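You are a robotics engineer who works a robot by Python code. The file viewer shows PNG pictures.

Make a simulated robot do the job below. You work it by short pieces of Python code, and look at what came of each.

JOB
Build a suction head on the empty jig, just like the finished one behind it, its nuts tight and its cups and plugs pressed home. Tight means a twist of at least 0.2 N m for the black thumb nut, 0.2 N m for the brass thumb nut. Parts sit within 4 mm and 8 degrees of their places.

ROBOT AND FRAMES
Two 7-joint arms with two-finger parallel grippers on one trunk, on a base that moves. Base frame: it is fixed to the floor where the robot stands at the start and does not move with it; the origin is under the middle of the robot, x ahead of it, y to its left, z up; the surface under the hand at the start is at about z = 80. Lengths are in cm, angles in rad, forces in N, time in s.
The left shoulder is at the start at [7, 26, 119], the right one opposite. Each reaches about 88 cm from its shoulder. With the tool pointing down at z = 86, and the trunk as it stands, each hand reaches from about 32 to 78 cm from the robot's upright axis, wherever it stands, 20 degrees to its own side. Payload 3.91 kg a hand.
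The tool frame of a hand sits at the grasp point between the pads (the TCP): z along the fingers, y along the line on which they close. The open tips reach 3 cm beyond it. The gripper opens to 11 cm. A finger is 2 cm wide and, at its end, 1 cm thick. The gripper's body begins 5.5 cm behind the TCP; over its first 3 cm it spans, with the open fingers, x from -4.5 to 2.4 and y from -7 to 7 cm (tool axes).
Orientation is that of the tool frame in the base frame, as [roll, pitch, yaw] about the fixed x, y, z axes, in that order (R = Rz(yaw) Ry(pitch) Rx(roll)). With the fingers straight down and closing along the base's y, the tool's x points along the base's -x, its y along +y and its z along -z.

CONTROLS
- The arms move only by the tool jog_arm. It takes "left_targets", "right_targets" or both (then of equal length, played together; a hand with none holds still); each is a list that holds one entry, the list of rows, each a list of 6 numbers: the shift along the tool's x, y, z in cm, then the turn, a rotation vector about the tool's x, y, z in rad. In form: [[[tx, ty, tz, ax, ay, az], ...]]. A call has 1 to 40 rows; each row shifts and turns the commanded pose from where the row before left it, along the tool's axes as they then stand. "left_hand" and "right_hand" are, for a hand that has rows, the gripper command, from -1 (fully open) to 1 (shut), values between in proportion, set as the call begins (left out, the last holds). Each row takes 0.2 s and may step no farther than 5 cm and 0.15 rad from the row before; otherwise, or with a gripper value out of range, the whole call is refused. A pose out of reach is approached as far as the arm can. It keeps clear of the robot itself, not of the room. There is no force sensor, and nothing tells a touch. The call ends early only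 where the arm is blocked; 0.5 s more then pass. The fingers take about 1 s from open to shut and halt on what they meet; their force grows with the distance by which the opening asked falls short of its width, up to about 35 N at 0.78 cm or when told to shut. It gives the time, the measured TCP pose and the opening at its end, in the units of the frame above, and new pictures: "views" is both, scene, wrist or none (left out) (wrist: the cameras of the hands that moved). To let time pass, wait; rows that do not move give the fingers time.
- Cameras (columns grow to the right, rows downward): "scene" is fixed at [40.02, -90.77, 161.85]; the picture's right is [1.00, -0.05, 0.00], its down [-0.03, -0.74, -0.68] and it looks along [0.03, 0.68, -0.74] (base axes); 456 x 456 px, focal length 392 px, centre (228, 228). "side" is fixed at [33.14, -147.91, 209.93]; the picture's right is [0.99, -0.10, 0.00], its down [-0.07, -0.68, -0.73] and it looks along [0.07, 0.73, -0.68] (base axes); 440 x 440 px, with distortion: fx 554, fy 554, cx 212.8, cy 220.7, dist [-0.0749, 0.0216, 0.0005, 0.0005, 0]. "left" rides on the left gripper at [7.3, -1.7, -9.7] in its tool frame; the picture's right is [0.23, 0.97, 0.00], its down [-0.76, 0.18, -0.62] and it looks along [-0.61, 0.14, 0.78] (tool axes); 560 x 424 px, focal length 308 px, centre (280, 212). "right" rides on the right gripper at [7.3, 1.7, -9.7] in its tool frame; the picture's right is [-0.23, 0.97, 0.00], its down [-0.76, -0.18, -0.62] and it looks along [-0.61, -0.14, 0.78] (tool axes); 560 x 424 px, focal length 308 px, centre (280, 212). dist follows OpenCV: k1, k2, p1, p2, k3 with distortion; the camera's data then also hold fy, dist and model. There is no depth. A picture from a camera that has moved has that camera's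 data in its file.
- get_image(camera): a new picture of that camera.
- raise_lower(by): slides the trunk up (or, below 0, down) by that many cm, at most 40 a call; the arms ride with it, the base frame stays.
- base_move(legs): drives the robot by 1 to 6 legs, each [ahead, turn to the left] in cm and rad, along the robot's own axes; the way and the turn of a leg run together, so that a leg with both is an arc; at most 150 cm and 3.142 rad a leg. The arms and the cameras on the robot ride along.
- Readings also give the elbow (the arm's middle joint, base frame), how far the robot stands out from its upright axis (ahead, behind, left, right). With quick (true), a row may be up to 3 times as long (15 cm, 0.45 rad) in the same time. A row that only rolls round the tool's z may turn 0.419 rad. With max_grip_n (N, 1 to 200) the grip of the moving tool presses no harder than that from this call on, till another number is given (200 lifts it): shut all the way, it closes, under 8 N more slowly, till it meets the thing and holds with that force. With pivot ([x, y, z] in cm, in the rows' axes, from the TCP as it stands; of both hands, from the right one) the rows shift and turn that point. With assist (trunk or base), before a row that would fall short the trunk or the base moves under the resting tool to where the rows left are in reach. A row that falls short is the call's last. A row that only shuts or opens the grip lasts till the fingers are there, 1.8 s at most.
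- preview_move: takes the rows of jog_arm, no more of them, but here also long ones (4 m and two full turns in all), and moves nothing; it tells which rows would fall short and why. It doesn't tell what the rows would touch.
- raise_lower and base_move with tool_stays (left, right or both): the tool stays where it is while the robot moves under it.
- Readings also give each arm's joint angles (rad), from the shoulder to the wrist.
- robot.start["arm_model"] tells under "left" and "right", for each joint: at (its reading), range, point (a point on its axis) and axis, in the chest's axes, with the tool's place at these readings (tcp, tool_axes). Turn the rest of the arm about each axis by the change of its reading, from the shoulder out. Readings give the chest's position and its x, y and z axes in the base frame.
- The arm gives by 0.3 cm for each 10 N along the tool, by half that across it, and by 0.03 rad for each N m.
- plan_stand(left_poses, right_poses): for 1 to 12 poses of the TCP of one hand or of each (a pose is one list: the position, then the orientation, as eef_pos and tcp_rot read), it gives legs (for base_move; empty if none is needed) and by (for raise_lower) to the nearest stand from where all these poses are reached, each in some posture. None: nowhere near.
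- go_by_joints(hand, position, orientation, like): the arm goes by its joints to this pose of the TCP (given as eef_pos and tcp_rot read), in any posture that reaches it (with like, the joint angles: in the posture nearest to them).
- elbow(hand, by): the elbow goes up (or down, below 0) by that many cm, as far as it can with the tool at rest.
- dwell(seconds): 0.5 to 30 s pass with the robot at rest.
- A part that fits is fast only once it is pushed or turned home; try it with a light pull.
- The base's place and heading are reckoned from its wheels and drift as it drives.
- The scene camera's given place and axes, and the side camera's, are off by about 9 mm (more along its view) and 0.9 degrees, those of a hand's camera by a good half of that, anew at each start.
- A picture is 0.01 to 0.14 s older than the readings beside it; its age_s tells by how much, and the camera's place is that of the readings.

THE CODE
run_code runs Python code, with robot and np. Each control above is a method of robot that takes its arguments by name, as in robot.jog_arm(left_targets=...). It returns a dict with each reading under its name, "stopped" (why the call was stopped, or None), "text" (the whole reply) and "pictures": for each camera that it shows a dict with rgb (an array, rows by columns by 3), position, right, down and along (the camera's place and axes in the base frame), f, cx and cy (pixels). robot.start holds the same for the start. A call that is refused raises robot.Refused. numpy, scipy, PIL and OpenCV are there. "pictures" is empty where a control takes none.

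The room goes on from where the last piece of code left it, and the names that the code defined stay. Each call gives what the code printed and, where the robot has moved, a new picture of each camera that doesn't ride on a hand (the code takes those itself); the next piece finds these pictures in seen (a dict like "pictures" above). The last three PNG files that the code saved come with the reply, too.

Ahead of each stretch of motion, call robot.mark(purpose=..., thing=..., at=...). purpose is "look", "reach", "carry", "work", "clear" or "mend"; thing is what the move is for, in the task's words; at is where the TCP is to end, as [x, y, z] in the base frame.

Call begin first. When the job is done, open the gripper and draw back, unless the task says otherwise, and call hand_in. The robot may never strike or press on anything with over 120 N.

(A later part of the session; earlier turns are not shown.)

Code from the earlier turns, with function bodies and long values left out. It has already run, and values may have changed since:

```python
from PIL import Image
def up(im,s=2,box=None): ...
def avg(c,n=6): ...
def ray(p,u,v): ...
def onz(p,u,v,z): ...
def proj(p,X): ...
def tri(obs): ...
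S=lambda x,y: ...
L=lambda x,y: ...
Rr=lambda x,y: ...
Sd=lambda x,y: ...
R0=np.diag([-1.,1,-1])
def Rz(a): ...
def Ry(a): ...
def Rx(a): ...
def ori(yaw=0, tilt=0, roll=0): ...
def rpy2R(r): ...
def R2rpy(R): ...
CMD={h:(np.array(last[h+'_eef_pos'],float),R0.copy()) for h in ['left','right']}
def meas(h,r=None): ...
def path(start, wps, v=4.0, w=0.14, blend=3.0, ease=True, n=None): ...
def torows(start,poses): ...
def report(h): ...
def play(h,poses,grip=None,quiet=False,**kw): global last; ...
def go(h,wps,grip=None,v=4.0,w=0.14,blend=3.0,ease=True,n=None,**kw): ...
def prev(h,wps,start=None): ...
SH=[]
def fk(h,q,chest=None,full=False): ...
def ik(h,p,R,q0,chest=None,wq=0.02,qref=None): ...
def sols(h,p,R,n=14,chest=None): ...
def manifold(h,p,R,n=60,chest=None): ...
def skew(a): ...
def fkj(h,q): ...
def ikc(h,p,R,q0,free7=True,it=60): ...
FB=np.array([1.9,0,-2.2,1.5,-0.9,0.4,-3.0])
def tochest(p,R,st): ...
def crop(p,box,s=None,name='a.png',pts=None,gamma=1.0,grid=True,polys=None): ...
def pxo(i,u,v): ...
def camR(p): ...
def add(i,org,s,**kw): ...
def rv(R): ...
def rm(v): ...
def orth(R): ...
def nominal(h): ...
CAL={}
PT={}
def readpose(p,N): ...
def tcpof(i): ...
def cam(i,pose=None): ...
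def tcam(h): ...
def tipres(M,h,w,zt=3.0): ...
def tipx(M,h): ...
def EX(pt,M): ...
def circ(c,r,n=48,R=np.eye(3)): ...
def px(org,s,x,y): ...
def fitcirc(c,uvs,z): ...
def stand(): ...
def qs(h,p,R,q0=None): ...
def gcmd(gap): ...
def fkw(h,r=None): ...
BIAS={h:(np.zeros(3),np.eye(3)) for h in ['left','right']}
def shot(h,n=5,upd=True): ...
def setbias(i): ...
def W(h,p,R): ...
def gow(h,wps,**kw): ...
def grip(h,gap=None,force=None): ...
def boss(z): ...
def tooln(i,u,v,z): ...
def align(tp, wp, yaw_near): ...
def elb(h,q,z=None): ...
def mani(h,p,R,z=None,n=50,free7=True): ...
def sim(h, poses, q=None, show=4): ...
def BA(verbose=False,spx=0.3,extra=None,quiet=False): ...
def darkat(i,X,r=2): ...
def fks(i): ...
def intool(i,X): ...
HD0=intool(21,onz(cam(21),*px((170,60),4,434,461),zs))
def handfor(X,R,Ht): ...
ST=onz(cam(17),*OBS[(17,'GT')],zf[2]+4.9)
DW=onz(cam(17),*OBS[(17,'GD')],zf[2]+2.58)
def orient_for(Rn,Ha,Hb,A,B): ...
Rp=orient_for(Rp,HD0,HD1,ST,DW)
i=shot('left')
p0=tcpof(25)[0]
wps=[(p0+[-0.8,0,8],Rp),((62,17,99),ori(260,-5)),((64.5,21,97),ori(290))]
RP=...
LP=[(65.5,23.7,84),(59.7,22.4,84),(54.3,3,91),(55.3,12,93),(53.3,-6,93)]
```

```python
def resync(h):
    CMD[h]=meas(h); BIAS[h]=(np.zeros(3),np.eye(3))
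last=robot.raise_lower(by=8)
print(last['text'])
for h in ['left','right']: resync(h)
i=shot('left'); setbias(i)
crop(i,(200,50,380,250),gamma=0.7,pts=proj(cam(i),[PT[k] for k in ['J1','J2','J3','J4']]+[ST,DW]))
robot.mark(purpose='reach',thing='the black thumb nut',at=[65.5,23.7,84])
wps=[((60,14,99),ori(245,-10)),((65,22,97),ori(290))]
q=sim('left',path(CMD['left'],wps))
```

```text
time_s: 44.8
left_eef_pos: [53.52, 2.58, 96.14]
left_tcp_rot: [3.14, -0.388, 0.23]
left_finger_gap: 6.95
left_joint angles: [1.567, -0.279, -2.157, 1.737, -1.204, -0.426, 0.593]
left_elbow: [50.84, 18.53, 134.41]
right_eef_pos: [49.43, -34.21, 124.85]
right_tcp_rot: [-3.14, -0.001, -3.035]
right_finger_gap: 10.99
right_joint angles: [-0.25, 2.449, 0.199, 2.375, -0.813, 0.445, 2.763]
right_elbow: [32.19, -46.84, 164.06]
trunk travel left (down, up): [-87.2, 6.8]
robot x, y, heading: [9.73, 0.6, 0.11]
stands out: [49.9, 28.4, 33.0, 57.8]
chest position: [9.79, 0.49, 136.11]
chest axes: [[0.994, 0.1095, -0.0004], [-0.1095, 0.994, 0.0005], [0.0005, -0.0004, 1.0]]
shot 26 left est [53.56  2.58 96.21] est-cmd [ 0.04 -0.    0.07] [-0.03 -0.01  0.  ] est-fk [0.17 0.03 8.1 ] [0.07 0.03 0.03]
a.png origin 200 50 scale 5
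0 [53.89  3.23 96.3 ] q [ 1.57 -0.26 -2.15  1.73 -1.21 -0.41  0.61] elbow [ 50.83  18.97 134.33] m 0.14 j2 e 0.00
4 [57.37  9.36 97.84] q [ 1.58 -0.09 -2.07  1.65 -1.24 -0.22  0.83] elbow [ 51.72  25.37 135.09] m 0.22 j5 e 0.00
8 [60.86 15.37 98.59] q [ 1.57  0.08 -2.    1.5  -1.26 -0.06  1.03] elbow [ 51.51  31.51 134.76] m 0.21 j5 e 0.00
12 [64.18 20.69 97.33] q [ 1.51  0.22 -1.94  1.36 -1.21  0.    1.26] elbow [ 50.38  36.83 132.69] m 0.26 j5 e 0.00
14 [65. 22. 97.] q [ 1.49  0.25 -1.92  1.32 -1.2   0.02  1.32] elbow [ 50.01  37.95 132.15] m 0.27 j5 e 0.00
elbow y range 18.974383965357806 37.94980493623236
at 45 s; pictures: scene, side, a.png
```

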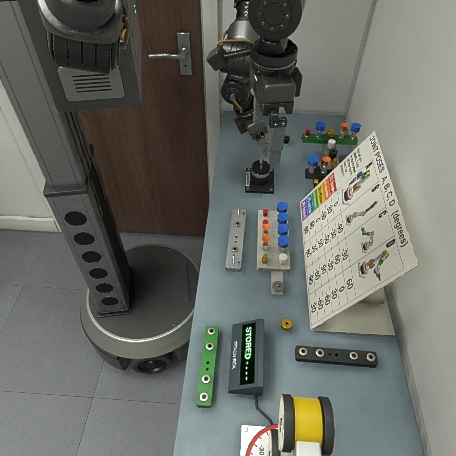

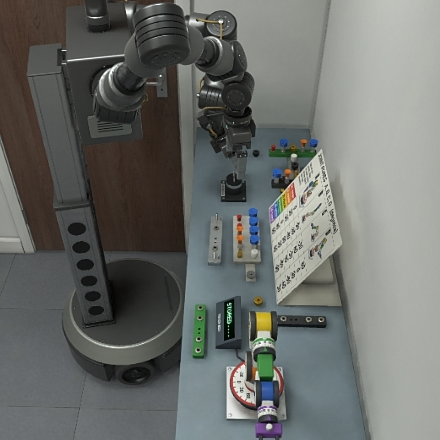

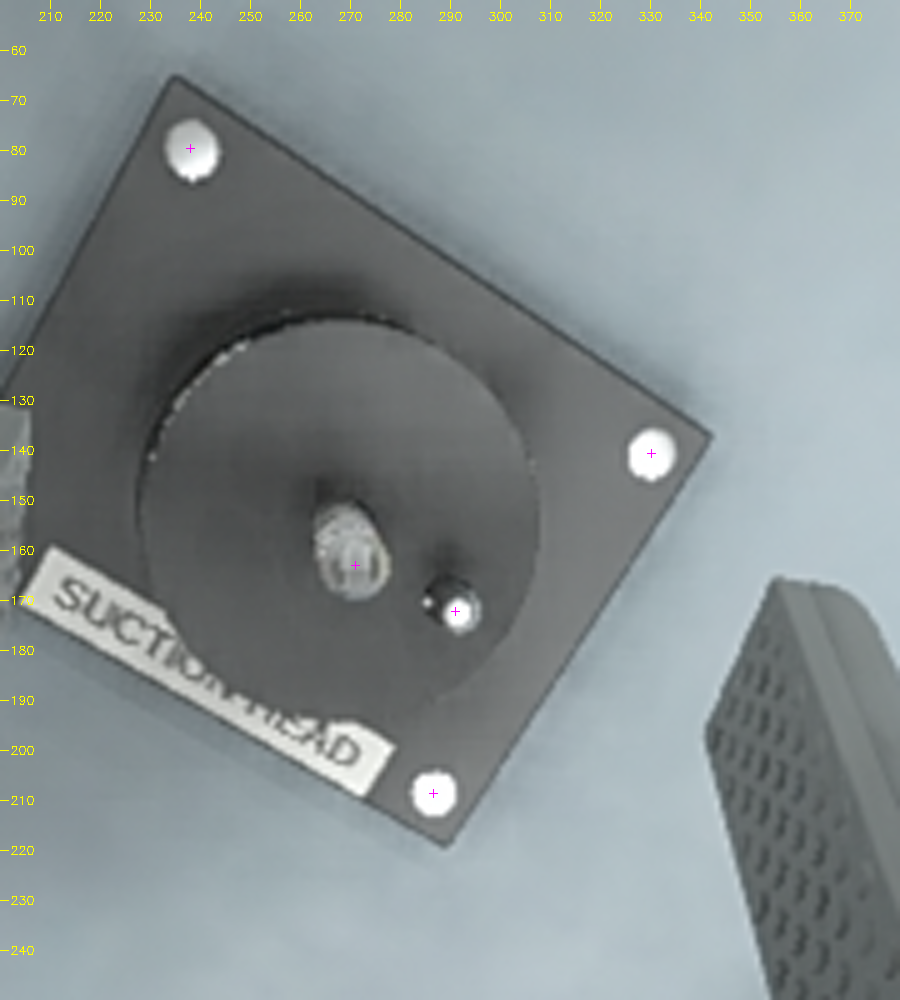

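```python
add(26,(200,50),5,J4=(192,149),J3=(652,454),J1=(434,793),GT=(356,568),GD=(458,612))
def fkw(h,r=None):
    r=r or last; p,Q,_,_=fkj(h,np.array(r[h+'_joint angles'])); Rb=Rz(6.29); return Rb@p+[9.72,0.58,r['chest position'][2]],Rb@Q
gow('left',[((60,14,99),ori(245,-10)),((65.3,22,95.5),ori(290))],grip=gcmd(4.2))
print(last['left_elbow'],last['stands out'])
i=shot('left')
crop(i,(100,20,400,260),gamma=0.8,pts=proj(cam(i),[PT['KN'],PT['BN']]))
qs_=mani('right',(45.7,-22.5,100),ori(82),n=40)
```

```text
left pos [65.14 22.02 95.39] err [-0.12  0.02 -0.04] rot err(deg) [ 0.29 -0.05  0.24] gap 4.14 q [ 1.47  0.24 -1.94  1.29 -1.17  0.01  1.31] t 48.1 chestz 136.11
[50.33, 37.54, 131.38] [63.4, 28.4, 40.2, 57.8]
shot 27 left est [65.17 22.   95.44] est-cmd [-0.08 -0.    0.  ] [ 0.24 -0.1   0.2 ] est-fk [ 0.15 -0.11  0.05] [-0.1  -0.05 -0.02]
a.png origin 100 20 scale 3
   [ 1.79  0.56 -2.44  2.41 -0.89 -0.39  1.87] elbow [ 54.12 -39.36 140.92] m 0.10
   [ 1.66  0.66 -2.21  2.41 -1.11 -0.37  1.89] elbow [ 53.07 -42.25 137.04] m 0.10
   [ 1.49  0.73 -1.94  2.42 -1.33 -0.35  1.9 ] elbow [ 51.72 -44.29 132.53] m 0.09
   [ 1.37  0.76 -1.76  2.43 -1.47 -0.34  1.91] elbow [ 50.8  -45.01 129.63] m 0.00
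at 48 s; pictures: scene, side, a.png
```

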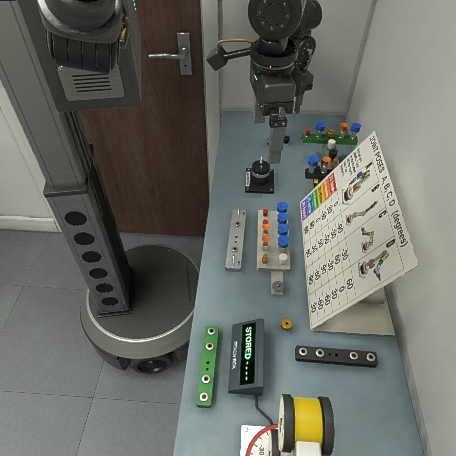

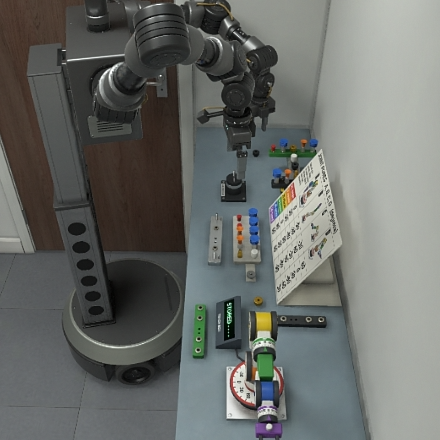

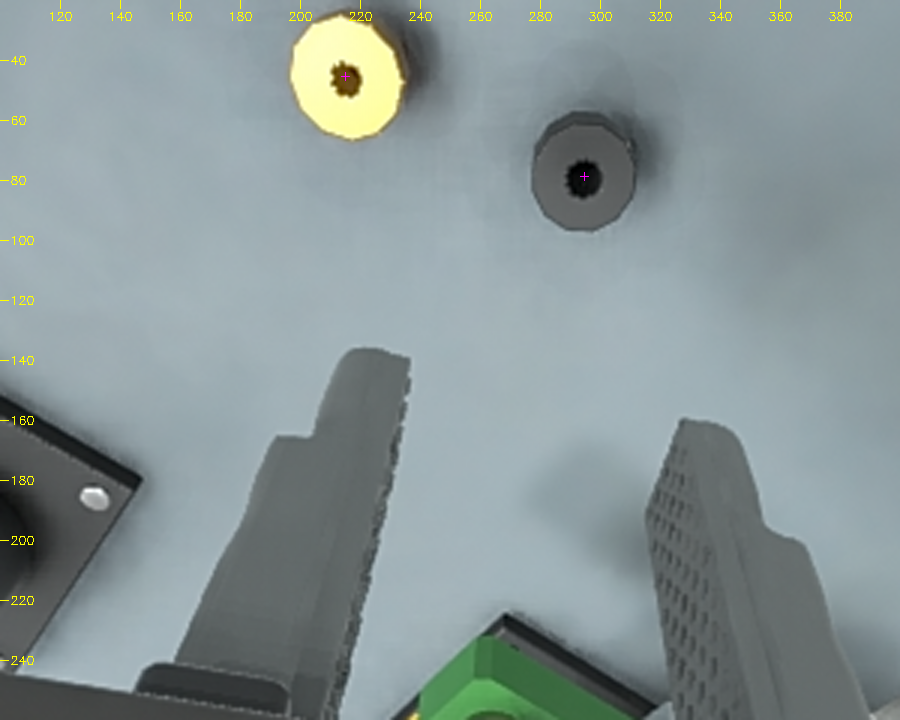

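```python
add(27,(100,20),3,KN=(584,179),BN=(346,79),J4=(94,497))
qa=np.array(last['right_joint angles'])
tgt=np.array([46,-26.5,100.])
qb,m=ikc('right',*tochest(tgt,ori(82),stand()),np.array([1.5,0.75,-1.95,2.4,-1.3,-0.35,1.9]),free7=False); print(qb,m)
for s in np.linspace(0,1,11):
    q=qa+(qb-qa)*s; p,Q,_,_=fkj('right',q); E=elb('right',q)
    print('%.1f'%s,Rz(6.29)@p+[9.72,0.58,136.1],'fingers',Rz(6.29)@Q[:,2],'elbow',E[3],'wrist',E[5])
print('teach arm top',tri([(SH[0],298,408),(SH[1],263,322)]))
```

```text
[ 1.65  0.83 -2.18  2.41 -1.14 -0.36  1.73] 0.10740441165853776
0.0 [ 49.34 -34.14 124.87] fingers [ 0. -0. -1.] elbow [ 32.31 -46.97 163.92] wrist [ 49.31 -34.13 143.88]
0.1 [ 48.06 -39.48 123.38] fingers [ 0.08  0.07 -0.99] elbow [ 27.22 -52.48 160.59] wrist [ 46.58 -40.78 142.29]
0.2 [ 46.29 -42.32 119.97] fingers [ 0.12  0.15 -0.98] elbow [ 23.59 -56.89 155.49] wrist [ 43.97 -45.16 138.62]
0.3 [ 44.82 -42.4  115.41] fingers [ 0.14  0.24 -0.96] elbow [ 21.91 -60.01 149.32] wrist [ 42.25 -46.95 133.69]
0.4 [ 43.95 -40.03 110.7 ] fingers [ 0.12  0.33 -0.94] elbow [ 22.41 -61.74 142.92] wrist [ 41.7  -46.23 128.53]
0.5 [ 43.53 -35.99 106.64] fingers [ 0.07  0.4  -0.92] elbow [ 25.   -62.05 137.17] wrist [ 42.13 -43.5  124.05]
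0.6 [ 43.28 -31.38 103.6 ] fingers [ 0.01  0.43 -0.9 ] elbow [ 29.27 -61.04 132.83] wrist [ 43.07 -39.48 120.8 ]
0.7 [ 43.05 -27.36 101.51] fingers [-0.05  0.4  -0.91] elbow [ 34.62 -58.87 130.45] wrist [ 44.03 -35.04 118.87]
0.8 [ 43.06 -24.89 100.17] fingers [-0.09  0.32 -0.94] elbow [ 40.3  -55.73 130.3 ] wrist [ 44.78 -31.02 118.09]
0.9 [ 43.86 -24.57  99.54] fingers [-0.08  0.18 -0.98] elbow [ 45.56 -51.87 132.39] wrist [ 45.35 -28.04 118.17]
1.0 [ 46.   -26.5   99.99] fingers [ 0. -0. -1.] elbow [ 49.72 -47.5  136.45] wrist [ 46.  -26.5 119. ]
teach arm top (array([ 51.12, -73.66, 107.64]), [1.04, 1.04])
at 48 s; pictures: none, as the robot has not moved
```

```python
robot.mark(purpose='reach',thing='the aluminium beam',at=[45.7,-21.7,83.3])
last=robot.go_by_joints(hand='right',position=list(tgt),orientation=list(R2rpy(ori(82))),like=[float(x) for x in qb])
print(last['text'])
resync('right')
i=shot('right',10)
crop(i,(0,0,560,320),2,gamma=0.9)
```

```text
time_s: 52.3
left_eef_pos: [65.15, 21.95, 95.47]
left_tcp_rot: [3.137, -0.004, 1.919]
left_finger_gap: 4.14
left_joint angles: [1.45, 0.239, -1.929, 1.269, -1.169, -0.005, 1.292]
left_elbow: [49.86, 37.33, 131.33]
right_eef_pos: [45.96, -26.43, 99.98]
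right_tcp_rot: [3.139, 0.004, -1.708]
right_finger_gap: 10.99
right_joint angles: [1.587, 0.845, -2.131, 2.384, -1.162, -0.379, 1.703]
right_elbow: [49.33, -48.13, 135.63]
trunk travel left (down, up): [-87.2, 6.8]
robot x, y, heading: [9.73, 0.61, 0.11]
stands out: [63.4, 28.4, 40.2, 60.4]
chest position: [9.8, 0.54, 137.06]
chest axes: [[0.994, 0.1095, 0.0], [-0.1095, 0.994, 0.0001], [0.0, -0.0001, 1.0]]
shot 28 right est [ 46.06 -26.55  99.96] est-cmd [ 0.1  -0.12 -0.02] [-0.04  0.01 -0.03] est-fk [ 0.02 -0.06 -0.06] [ 0.01  0.05 -0.01]
a.png origin 0 0 scale 2
at 52 s; pictures: scene, side, a.png
```

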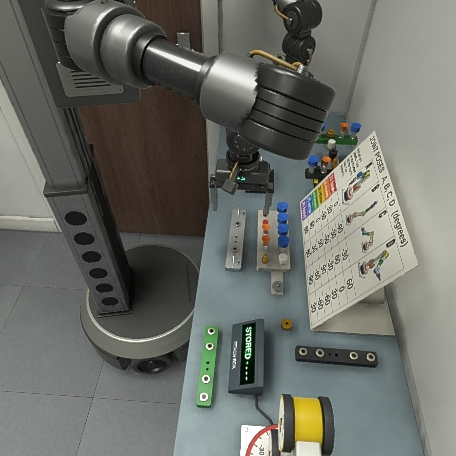

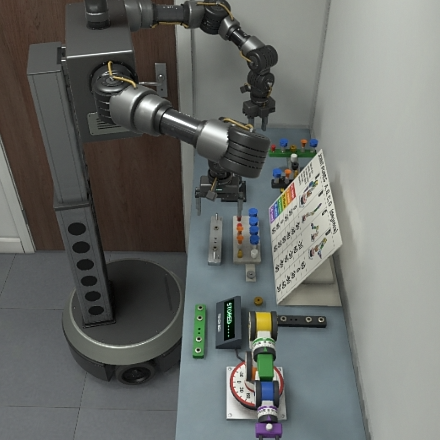

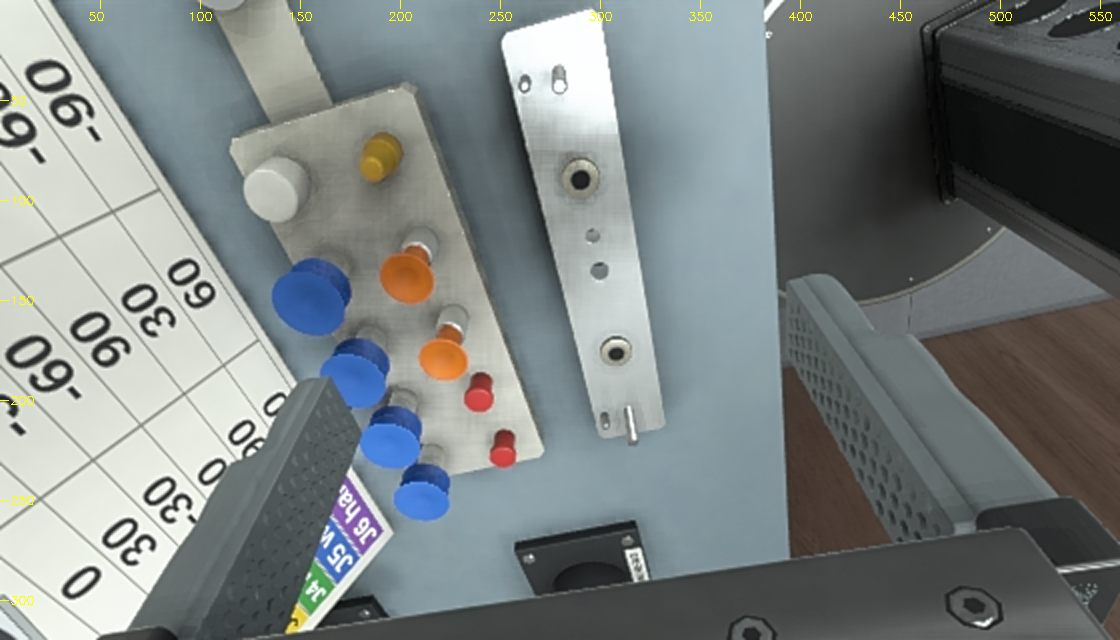

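```python
crop(28,(240,0,345,115),name=None)
a=crop(28,(240,10,340,125),s=6,name=None); b=crop(28,(250,110,350,225),s=6,name=None)
c=crop(28,(250,250,350,300),s=6,name=None); 
Image.fromarray(np.vstack([np.hstack([a,b]),np.hstack([c,c*0])])).save('a.png')
crop(28,(110,55,280,270),name='b.png',s=5)
a=crop(3,(290,80,550,240),s=4,name=None); b=crop(5,(290,0,550,130),s=4,name=None)
Image.fromarray(np.vstack([a,b])).save('c.png')
```

```text
b.png origin 110 55 scale 5
at 52 s; pictures: a.png, b.png, c.png
```

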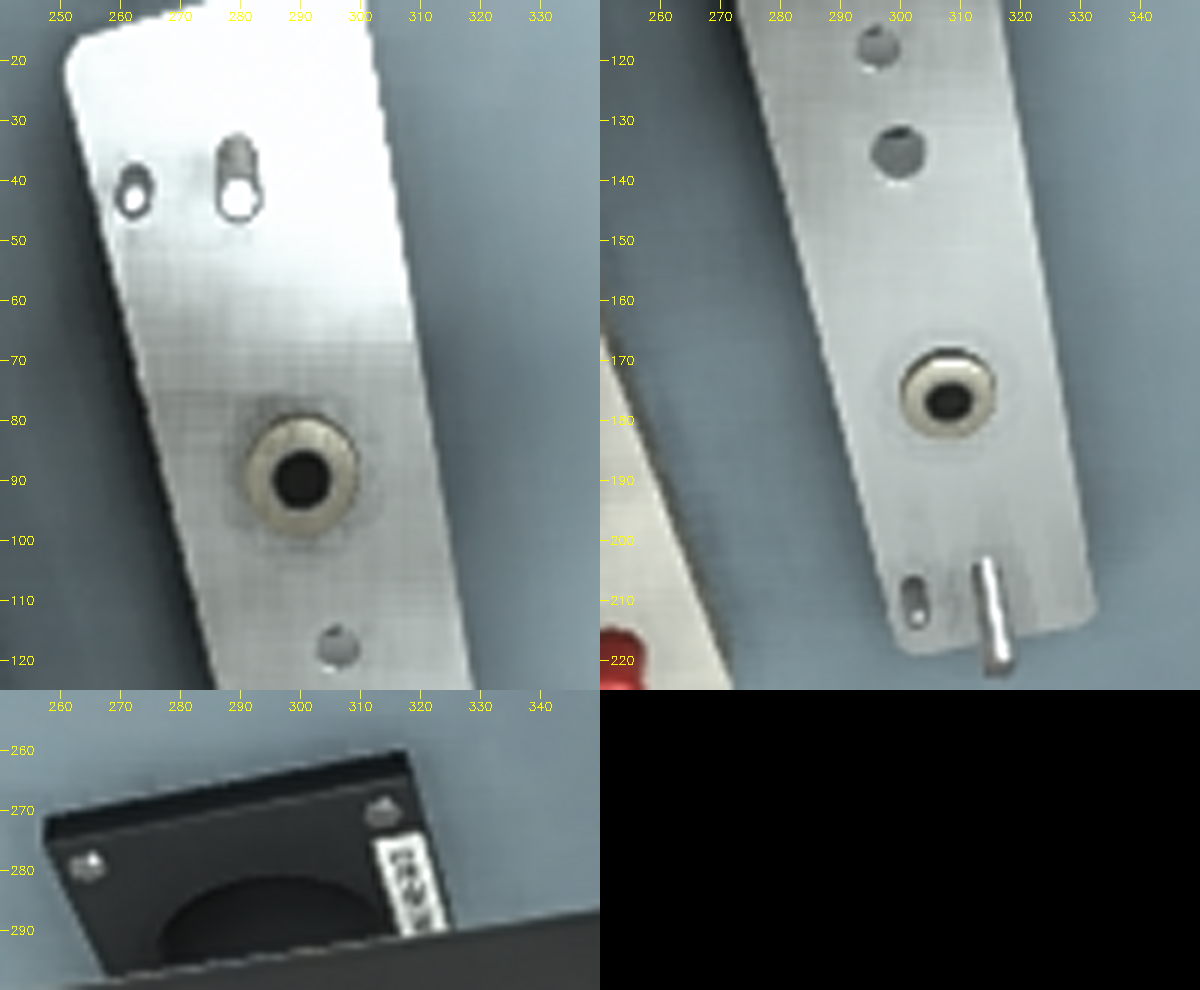

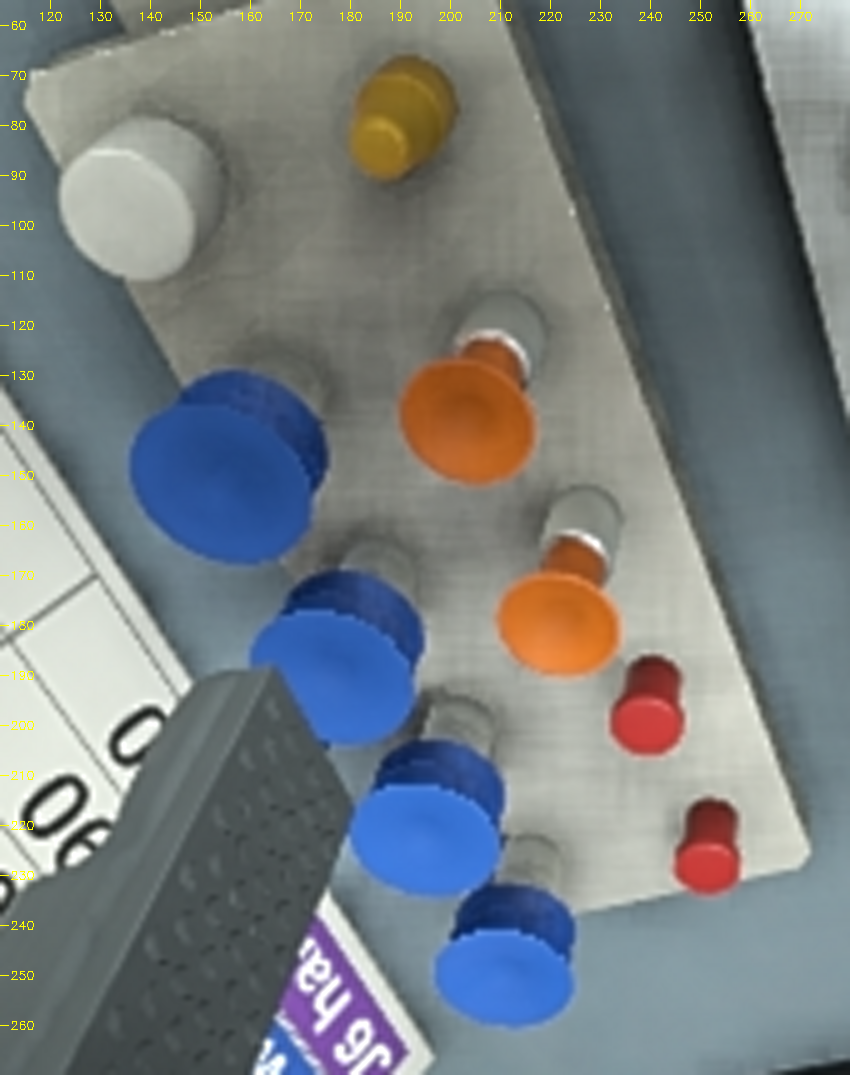

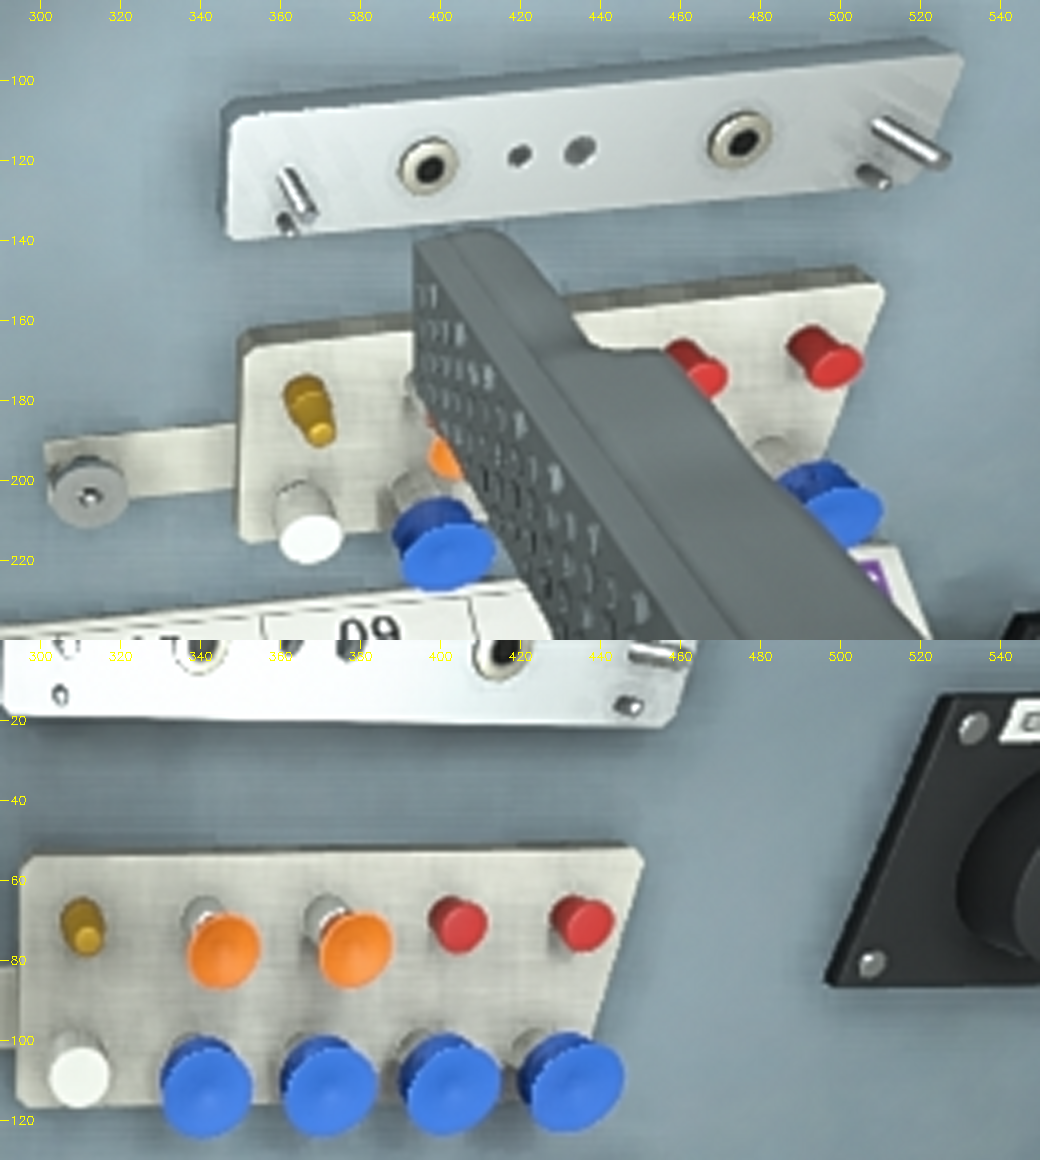

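```python
add(28,(240,10),6,BS2=(239,198),BP2=(134,199),B2=(302,479),BH1=(338,647))
add(28,(150,110),6,BH0=(899,152),B1=(948,401),BS1=(999,664),BP1=(918,619))
add(28,(250,135),6,J3=(87,866),J1=(383,811))
add(28,(110,55),5,TB=(379,147),TW=(126,213),O1=(468,421),O2=(559,624),R1=(647,721),R2=(708,868),C1=(221,484),C3=(425,840),C4=(504,977))
add(3,(290,80),4,B2=(430,169),B1=(742,142),BH1=(519,155),BH0=(580,150),BS2=(308,212),BS1=(942,160),BP1=(884,183),BP2=(290,230),TB=(320,432),TW=(311,538),R2=(834,367),C1=(448,558),WT=(89,496))
add(5,(290,-160),4,TB=(87,941),TW=(78,1077),O1=(224,952),O2=(356,949),R1=(461,928),R2=(586,927),C1=(206,1093),C2=(330,1091),C3=(453,1088),C4=(575,1086),J1=(973,726),J3=(872,963),BP1=(635,708))
crop(4,(0,0,175,125),name='a.png',s=6)
crop(2,(0,50,180,215),name='b.png',s=6)
a=crop(3,(55,85,335,305),s=3,name=None); b=crop(5,(120,75,290,205),s=3,name=None)
crop(3,(55,85,335,305),s=4,name='c.png')
```

```text
a.png origin 0 0 scale 6
b.png origin 0 50 scale 6
c.png origin 55 85 scale 4
at 52 s; pictures: a.png, b.png, c.png
```

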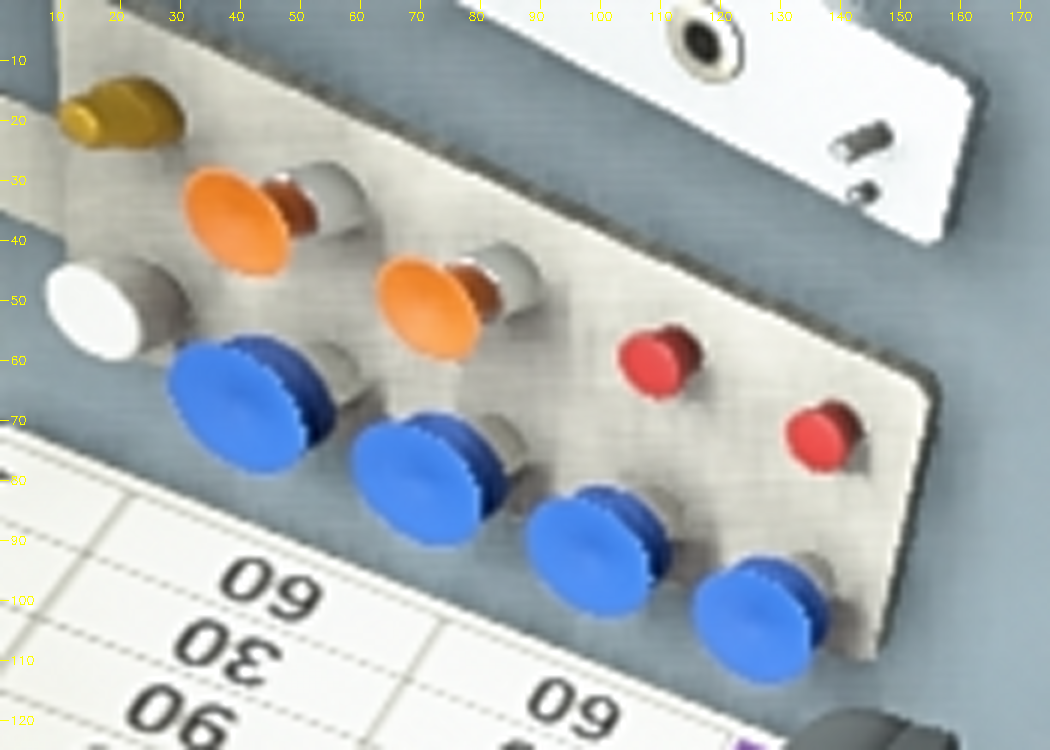

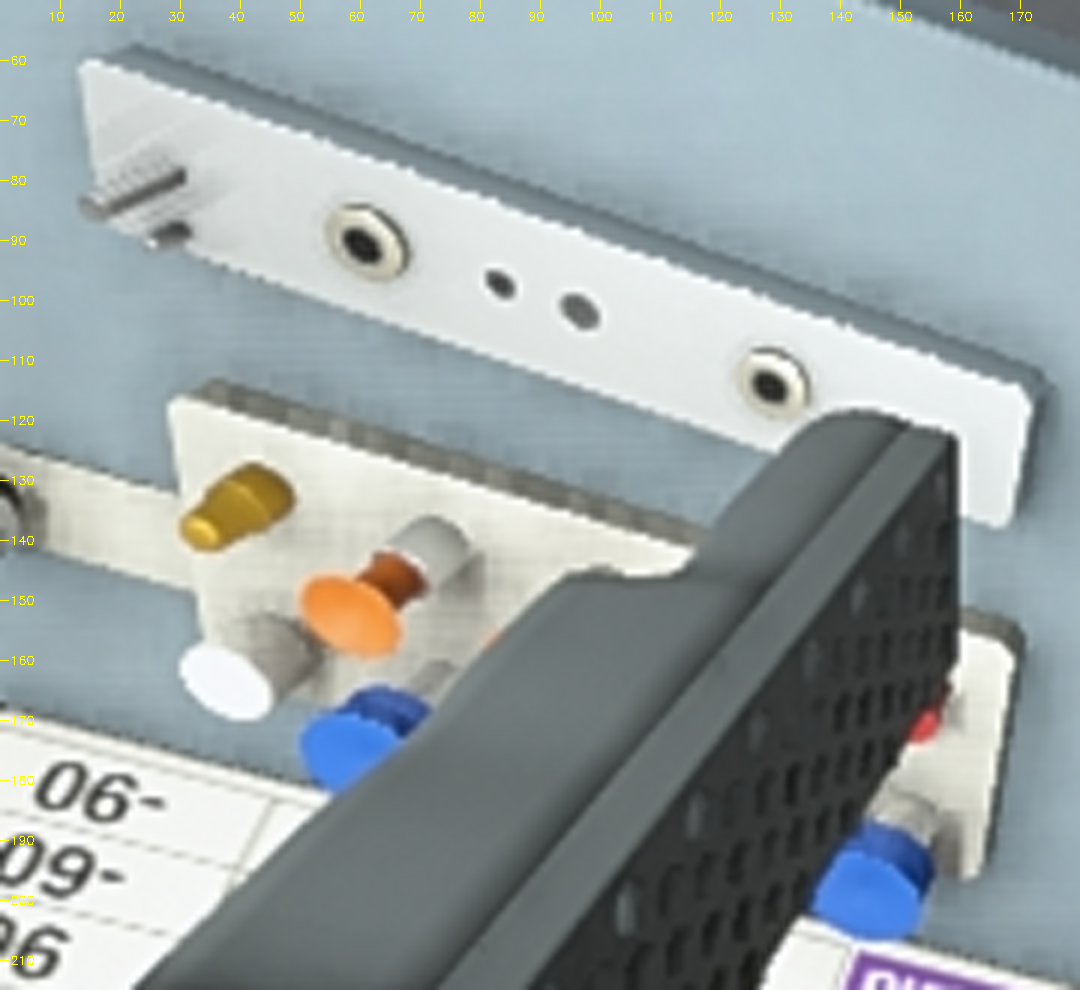

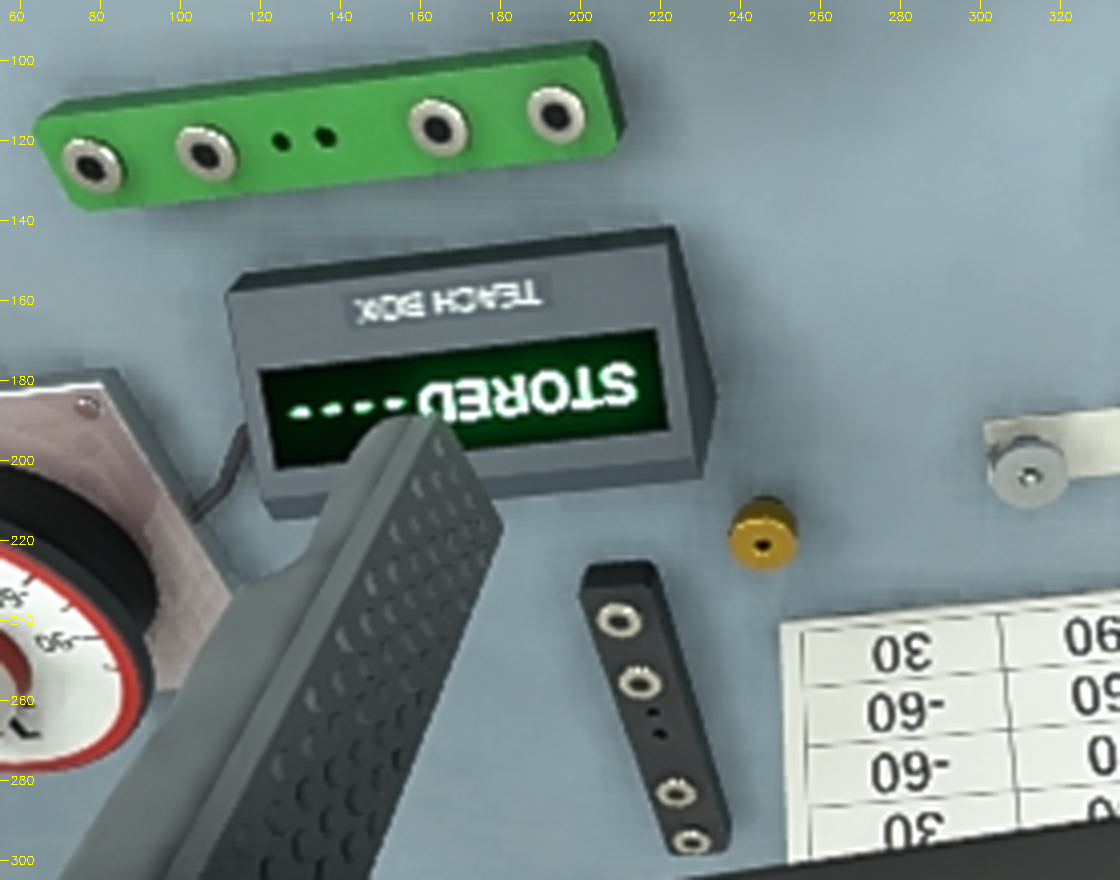

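```python
crop(5,(125,70,290,205),s=6,name='a.png',gamma=0.8)
crop(0,(255,255,310,335),s=12,name='b.png')
crop(1,(228,252,280,312),s=14,name='c.png')
```

```text
a.png origin 125 70 scale 6
b.png origin 255 255 scale 12
c.png origin 228 252 scale 14
at 52 s; pictures: a.png, b.png, c.png
```

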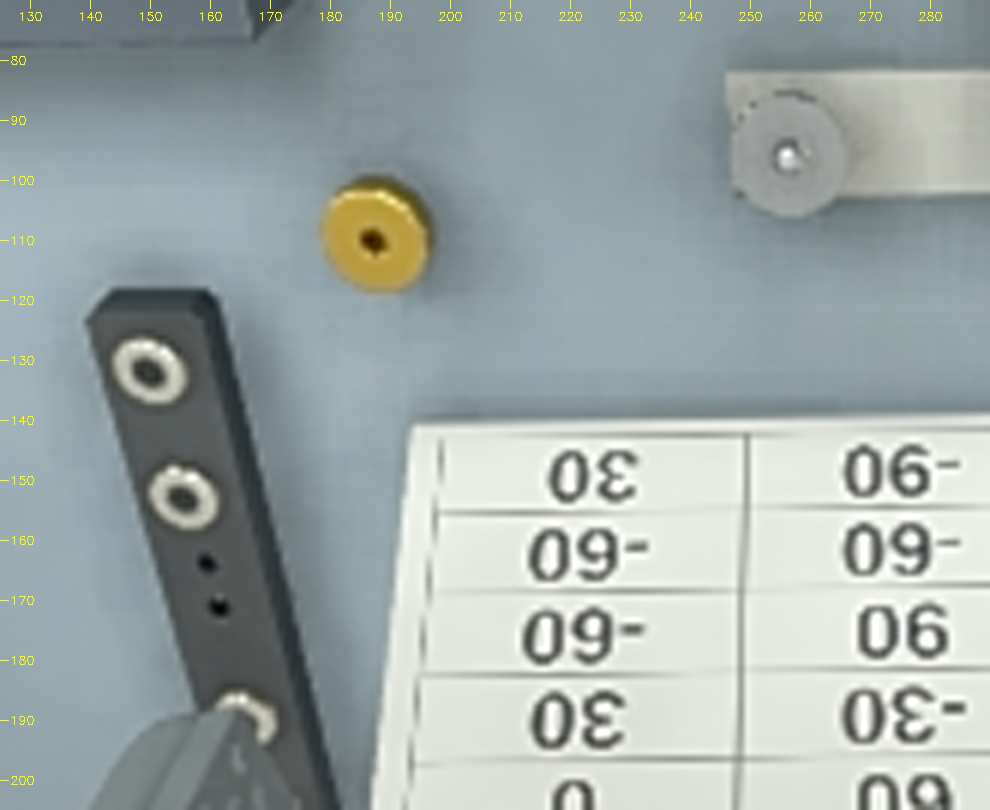

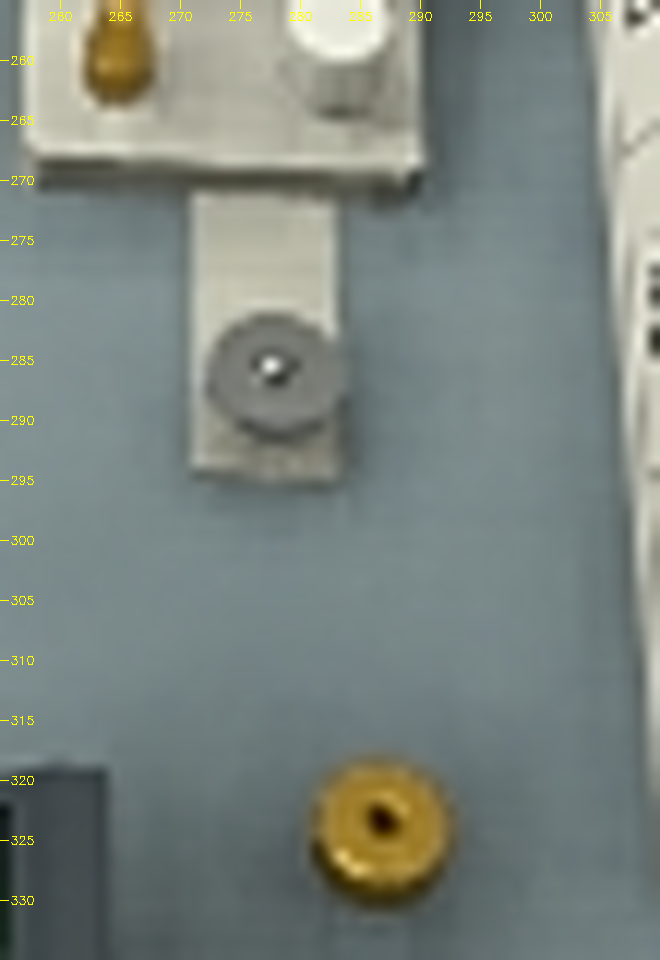

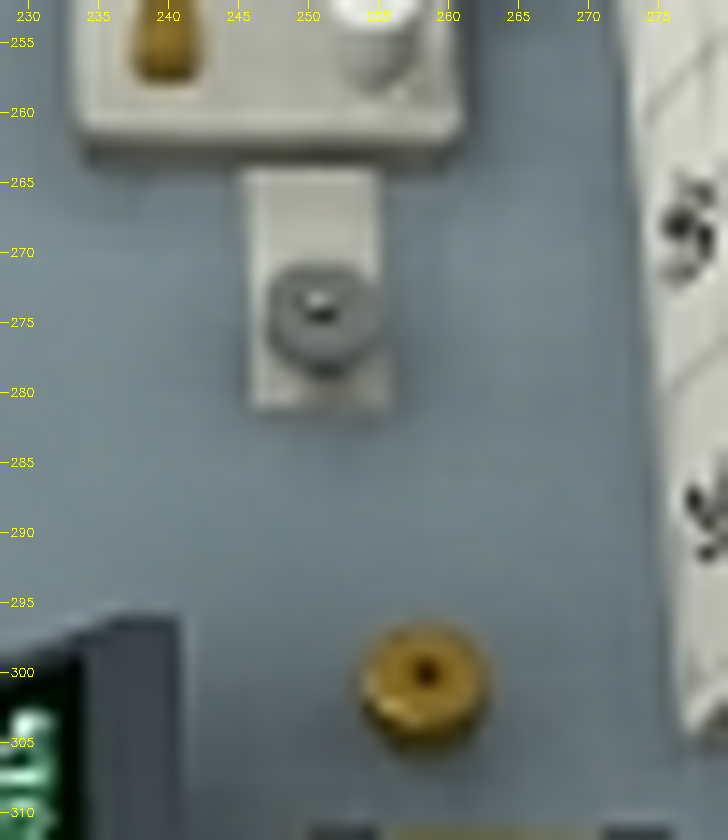

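```python
add(4,(0,0),6,TB=(81,122),TW=(94,309),O1=(237,222),O2=(428,309),R1=(650,365),R2=(816,440),C1=(236,408),C2=(416,483),C3=(588,559),C4=(753,626),B1=(702,42),BS1=(843,150),BP1=(857,198))
add(2,(0,50),6,B2=(362,243),B1=(769,386),BH1=(500,284),BH0=(580,311),BS2=(93,208),BP2=(156,243),TB=(201,533),TW=(226,683),O1=(351,615))
add(3,(55,85),4,G1=(556,116),G2=(438,129),G3=(206,155),G4=(92,168),GH0=(325,137),GH1=(281,142),N2=(763,545),K1=(618,621),K2=(640,683),K3=(676,794),K4=(692,843),KH1=(653,712),KH0=(660,734))
add(5,(125,70),6,N2=(373,241),K1=(149,372),K2=(183,498),KH1=(206,563),KH0=(219,607),WT=(788,156))
add(0,(255,255),12,N2=(383,820),WT=(273,367)); add(1,(228,252),14,N2=(427,673),WT=(320,303))
add(0,(180,90),4,B1=(231,537),B2=(220,637),G1=(126,964),G2=(118,1024),G3=(104,1155),G4=(96,1227),K1=(492,1046),K2=(560,1052),K3=(694,1062),K4=(763,1068),KH0=(626,1059),KH1=(600,1057),GH0=(111,1090),GH1=(109,1116),TW=(411,667))
add(0,(238,155),22,J3=(733,762),J2=(236,316),J1=(222,738)); add(0,(235,105),8,D0=(211,178),SR=(586,201))
add(1,(214,168),25,J3=(743,763),J1=(238,756),J4=(728,356)); add(1,(210,125),9,D0=(207,157),SR=(570,189))
add(1,(150,100),3,G1=(151,623),G2=(149,654),G3=(146,718),G4=(144,751),K2=(400,656),K3=(476,659),K4=(513,660),B1=(199,384),B2=(195,445),TW=(313,455))
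BA(True)
print(tipx(CAL,'left'),tipx(CAL,'right'))
```

```text
left dpos [ 0.04 -0.01 -0.14] +- [0.03 0.02 0.03] drot [-0.13  0.21 -0.46] +- [0.05 0.05 0.05]
right dpos [0.68 0.12 0.07] +- [0.03 0.03 0.03] drot [0.24 0.51 0.15] +- [0.08 0.08 0.07]
scene dpos [ 0.75 -0.7   0.45] +- [0.35 0.18 0.25] drot [-0.27 -0.38 -0.4 ] +- [0.1  0.19 0.16]
side dpos [0.41 0.35 0.42] +- [0.49 0.31 0.49] drot [-0.61 -0.56 -0.54] +- [0.12 0.15 0.16]
epoch 0 [-0.14  0.09] 0.21540853022139106
epoch 1 [-0.03  0.13] -0.06990061534772855
rms px 0.14
B1 [ 46.25 -16.87  81.83] +- [0.04 0.04 0.06]
B2 [ 45.   -25.97  81.85] +- [0.04 0.04 0.07]
BH0 [ 45.62 -21.41  81.41] +- [0.04 0.04 0.07]
BH1 [ 45.37 -23.2   81.42] +- [0.04 0.04 0.07]
BN [59.73 22.39 81.95] +- [0.03 0.03 0.05]
BP1 [ 48.19 -12.87  82.48] +- [0.04 0.04 0.07]
BP2 [ 45.82 -30.28  82.4 ] +- [0.05 0.04 0.07]
BS1 [ 46.8  -12.68  84.25] +- [0.04 0.04 0.06]
BS2 [ 44.43 -30.11  84.26] +- [0.04 0.04 0.07]
C1 [ 57.52 -26.33  85.44] +- [0.05 0.04 0.07]
C2 [ 57.94 -22.15  85.46] +- [0.05 0.04 0.09]
C3 [ 58.41 -17.97  85.42] +- [0.05 0.04 0.07]
C4 [ 58.86 -13.81  85.37] +- [0.05 0.04 0.07]
D0 [57.5  31.39 81.24] +- [0.03 0.03 0.05]
D1 [59.2  30.82 81.24] +- [0.03 0.03 0.05]
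FD [71.12 21.52 83.66] +- [0.04 0.04 0.06]
FH1 [72.32 19.21 81.15] +- [0.18 0.11 0.2 ]
FH2 [74.72 21.47 81.08] +- [0.04 0.04 0.07]
FT [72.89 21.01 85.99] +- [0.04 0.04 0.06]
G1 [ 38.6  -49.41  81.94] +- [0.07 0.07 0.12]
G2 [ 38.18 -52.96  81.92] +- [0.08 0.08 0.11]
G3 [ 37.39 -60.08  81.89] +- [0.08 0.09 0.11]
G4 [ 36.99 -63.64  81.89] +- [0.09 0.09 0.11]
GD [54.11  1.07 87.66] +- [0.02 0.03 0.06]
GH0 [ 37.76 -56.5   81.6 ] +- [0.08 0.08 0.12]
GH1 [ 37.63 -57.89  81.55] +- [0.08 0.09 0.12]
GT [54.31  2.84 90.03] +- [0.02 0.03 0.05]
J1 [50.22 -1.32 80.96] +- [0.02 0.03 0.05]
J2 [51.2   7.81 80.96] +- [0.03 0.03 0.06]
J3 [57.39 -2.07 80.99] +- [0.02 0.03 0.05]
J4 [58.36  7.08 81.02] +- [0.02 0.02 0.05]
K1 [ 58.31 -54.94  81.87] +- [0.09 0.08 0.11]
K2 [ 61.87 -55.37  81.86] +- [0.09 0.08 0.11]
K3 [ 68.96 -56.25  81.89] +- [0.11 0.09 0.11]
K4 [ 72.52 -56.71  81.9 ] +- [0.11 0.09 0.12]
KH0 [ 65.43 -55.79  81.5 ] +- [0.1  0.08 0.11]
KH1 [ 64.04 -55.63  81.5 ] +- [0.1  0.08 0.11]
KN [65.47 23.64 81.95] +- [0.03 0.03 0.05]
N2 [ 55.71 -48.19  82.02] +- [0.08 0.06 0.1 ]
O1 [ 52.97 -25.83  85.41] +- [0.04 0.04 0.06]
O2 [ 53.42 -21.64  85.38] +- [0.04 0.04 0.07]
P1 [56.18  2.7  84.83] +- [0.03 0.03 0.06]
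P2 [53.52  4.63 84.84] +- [0.03 0.03 0.05]
R1 [ 53.86 -17.51  82.93] +- [0.04 0.04 0.07]
R2 [ 54.32 -13.31  82.99] +- [0.04 0.04 0.07]
S1 [71.9  -0.62 80.96] +- [0.04 0.04 0.06]
S2 [72.87  8.53 80.97] +- [0.04 0.03 0.06]
SH_ [75.64  1.78 88.18] +- [0.06 0.04 0.06]
SK [75.96  3.57 90.66] +- [0.06 0.04 0.06]
SR [69.79 13.09 91.91] +- [0.03 0.03 0.04]
TB [ 52.52 -29.99  83.89] +- [0.05 0.04 0.07]
TW [ 57.04 -30.51  83.75] +- [0.05 0.04 0.06]
WT [ 54.92 -37.87  81.88] +- [0.07 0.05 0.11]
(array([ 0.59,  0.57,  0.35,  0.72, -0.51,  0.36, -0.67,  0.33]), np.float64(0.949708119840589)) (array([ 1.06, -0.29,  0.03,  0.87, -0.51,  0.07, -0.79, -0.38]), np.float64(0.9783428394558048))
at 52 s; pictures: none, as the robot has not moved
```

```python
def ang(a,b): d=np.array(b)-a; return float(np.degrees(np.arctan2(d[1],d[0])))
yb=ang(PT['BS2'],PT['BS1']); print(yb)
setbias(28)
gow('right',[((45.62,-21.6,90),ori(yb)),((45.62,-21.41,87),ori(yb)),((45.62,-21.41,83.35),ori(yb))],grip=gcmd(5.8),v=3,blend=2)
i=shot('right',8)
crop(i,(170,0,400,290),pts=proj(cam(i),[PT[k] for k in ['BH0','BH1','B1','B2','BS1']]))
```

```text
82.26527197984034
right pos [ 45.67 -21.41  83.16] err [ 0.15 -0.14 -0.18] rot err(deg) [-0.4  -0.17 -0.04] gap 5.82 q [ 1.19  0.62 -2.15  1.97 -0.91 -0.58  1.49] t 54.3 chestz 136.17
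shot 29 right est [ 45.7  -21.45  83.21] est-cmd [ 0.18 -0.17 -0.13] [-0.36 -0.19 -0.05] est-fk [ 0.1  -0.06 -0.13] [-0.02  0.03  0.05]
a.png origin 170 0 scale 3
at 54 s; pictures: scene, side, a.png
```

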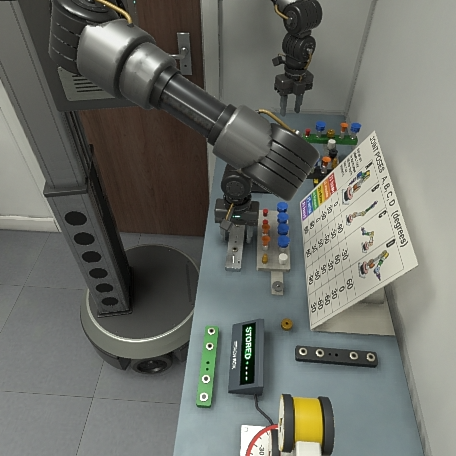

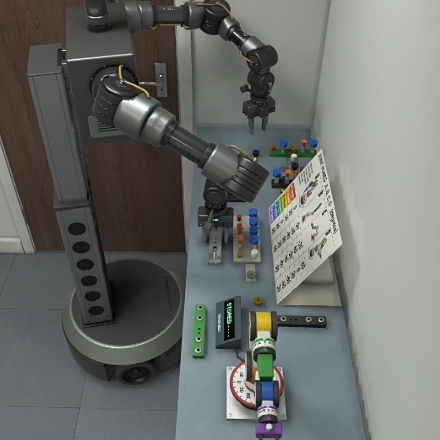

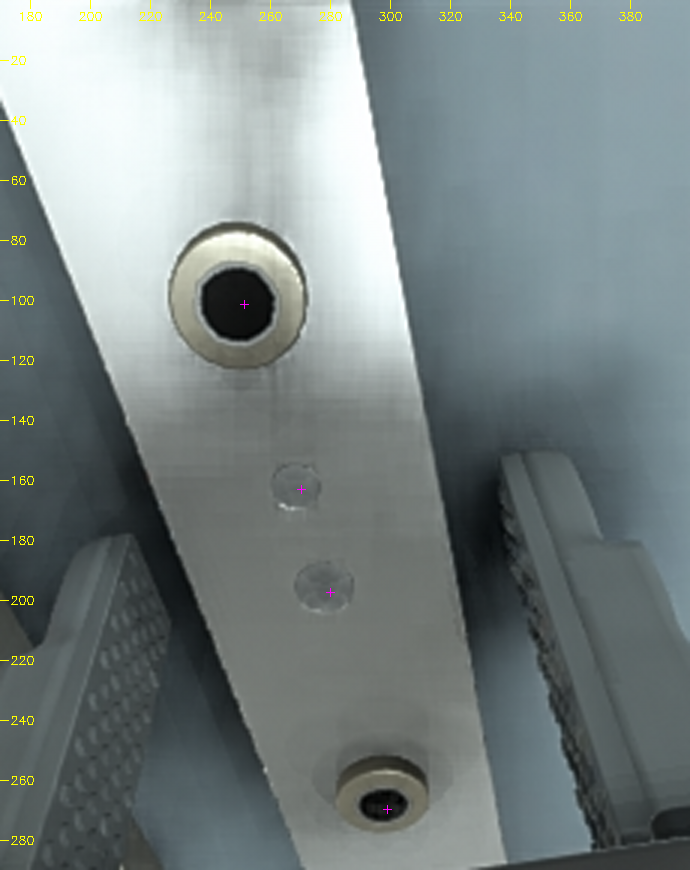

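```python
add(29,(170,0),3,B2=(237,303),BH1=(296,487),BH0=(324,587),B1=(383,804))
grip('right',force=35)
i=shot('right',10)
BA(['B1','B2','BH0','BH1'])
crop(i,(205,65,345,290),s=5,pts=proj(cam(i),[PT[k] for k in ['BH0','BH1','B1','B2']]))
```

```text
right pos [ 45.65 -21.41  83.2 ] err [ 0.13 -0.14 -0.14] rot err(deg) [-0.29 -0.25 -0.04] gap 3.96 q [ 1.19  0.62 -2.15  1.97 -0.91 -0.58  1.49] t 55.0 chestz 136.17
shot 30 right est [ 45.68 -21.44  83.25] est-cmd [ 0.16 -0.17 -0.09] [-0.3  -0.24 -0.06] est-fk [ 0.14  0.   -0.12] [ 0.02 -0.07  0.08]
left dpos [ 0.04 -0.01 -0.13] +- [0.03 0.02 0.03] drot [-0.12  0.22 -0.47] +- [0.05 0.05 0.05]
right dpos [0.66 0.16 0.06] +- [0.03 0.03 0.03] drot [0.23 0.47 0.11] +- [0.08 0.08 0.07]
scene dpos [ 0.75 -0.72  0.48] +- [0.35 0.17 0.25] drot [-0.28 -0.38 -0.43] +- [0.1  0.19 0.16]
side dpos [0.41 0.32 0.45] +- [0.49 0.31 0.49] drot [-0.62 -0.56 -0.57] +- [0.12 0.15 0.15]
epoch 0 [-0.13  0.07] 0.22071889556703417
epoch 1 [-0.03  0.12] -0.0646395829927524
rms px 0.14
B1 [ 46.26 -16.88  81.79] +- [0.03 0.03 0.05]
B2 [ 45.02 -25.98  81.84] +- [0.04 0.03 0.07]
BH0 [ 45.65 -21.42  81.36] +- [0.03 0.04 0.06]
BH1 [ 45.39 -23.21  81.4 ] +- [0.04 0.04 0.06]
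a.png origin 205 65 scale 5
at 55 s; pictures: scene, side, a.png
```

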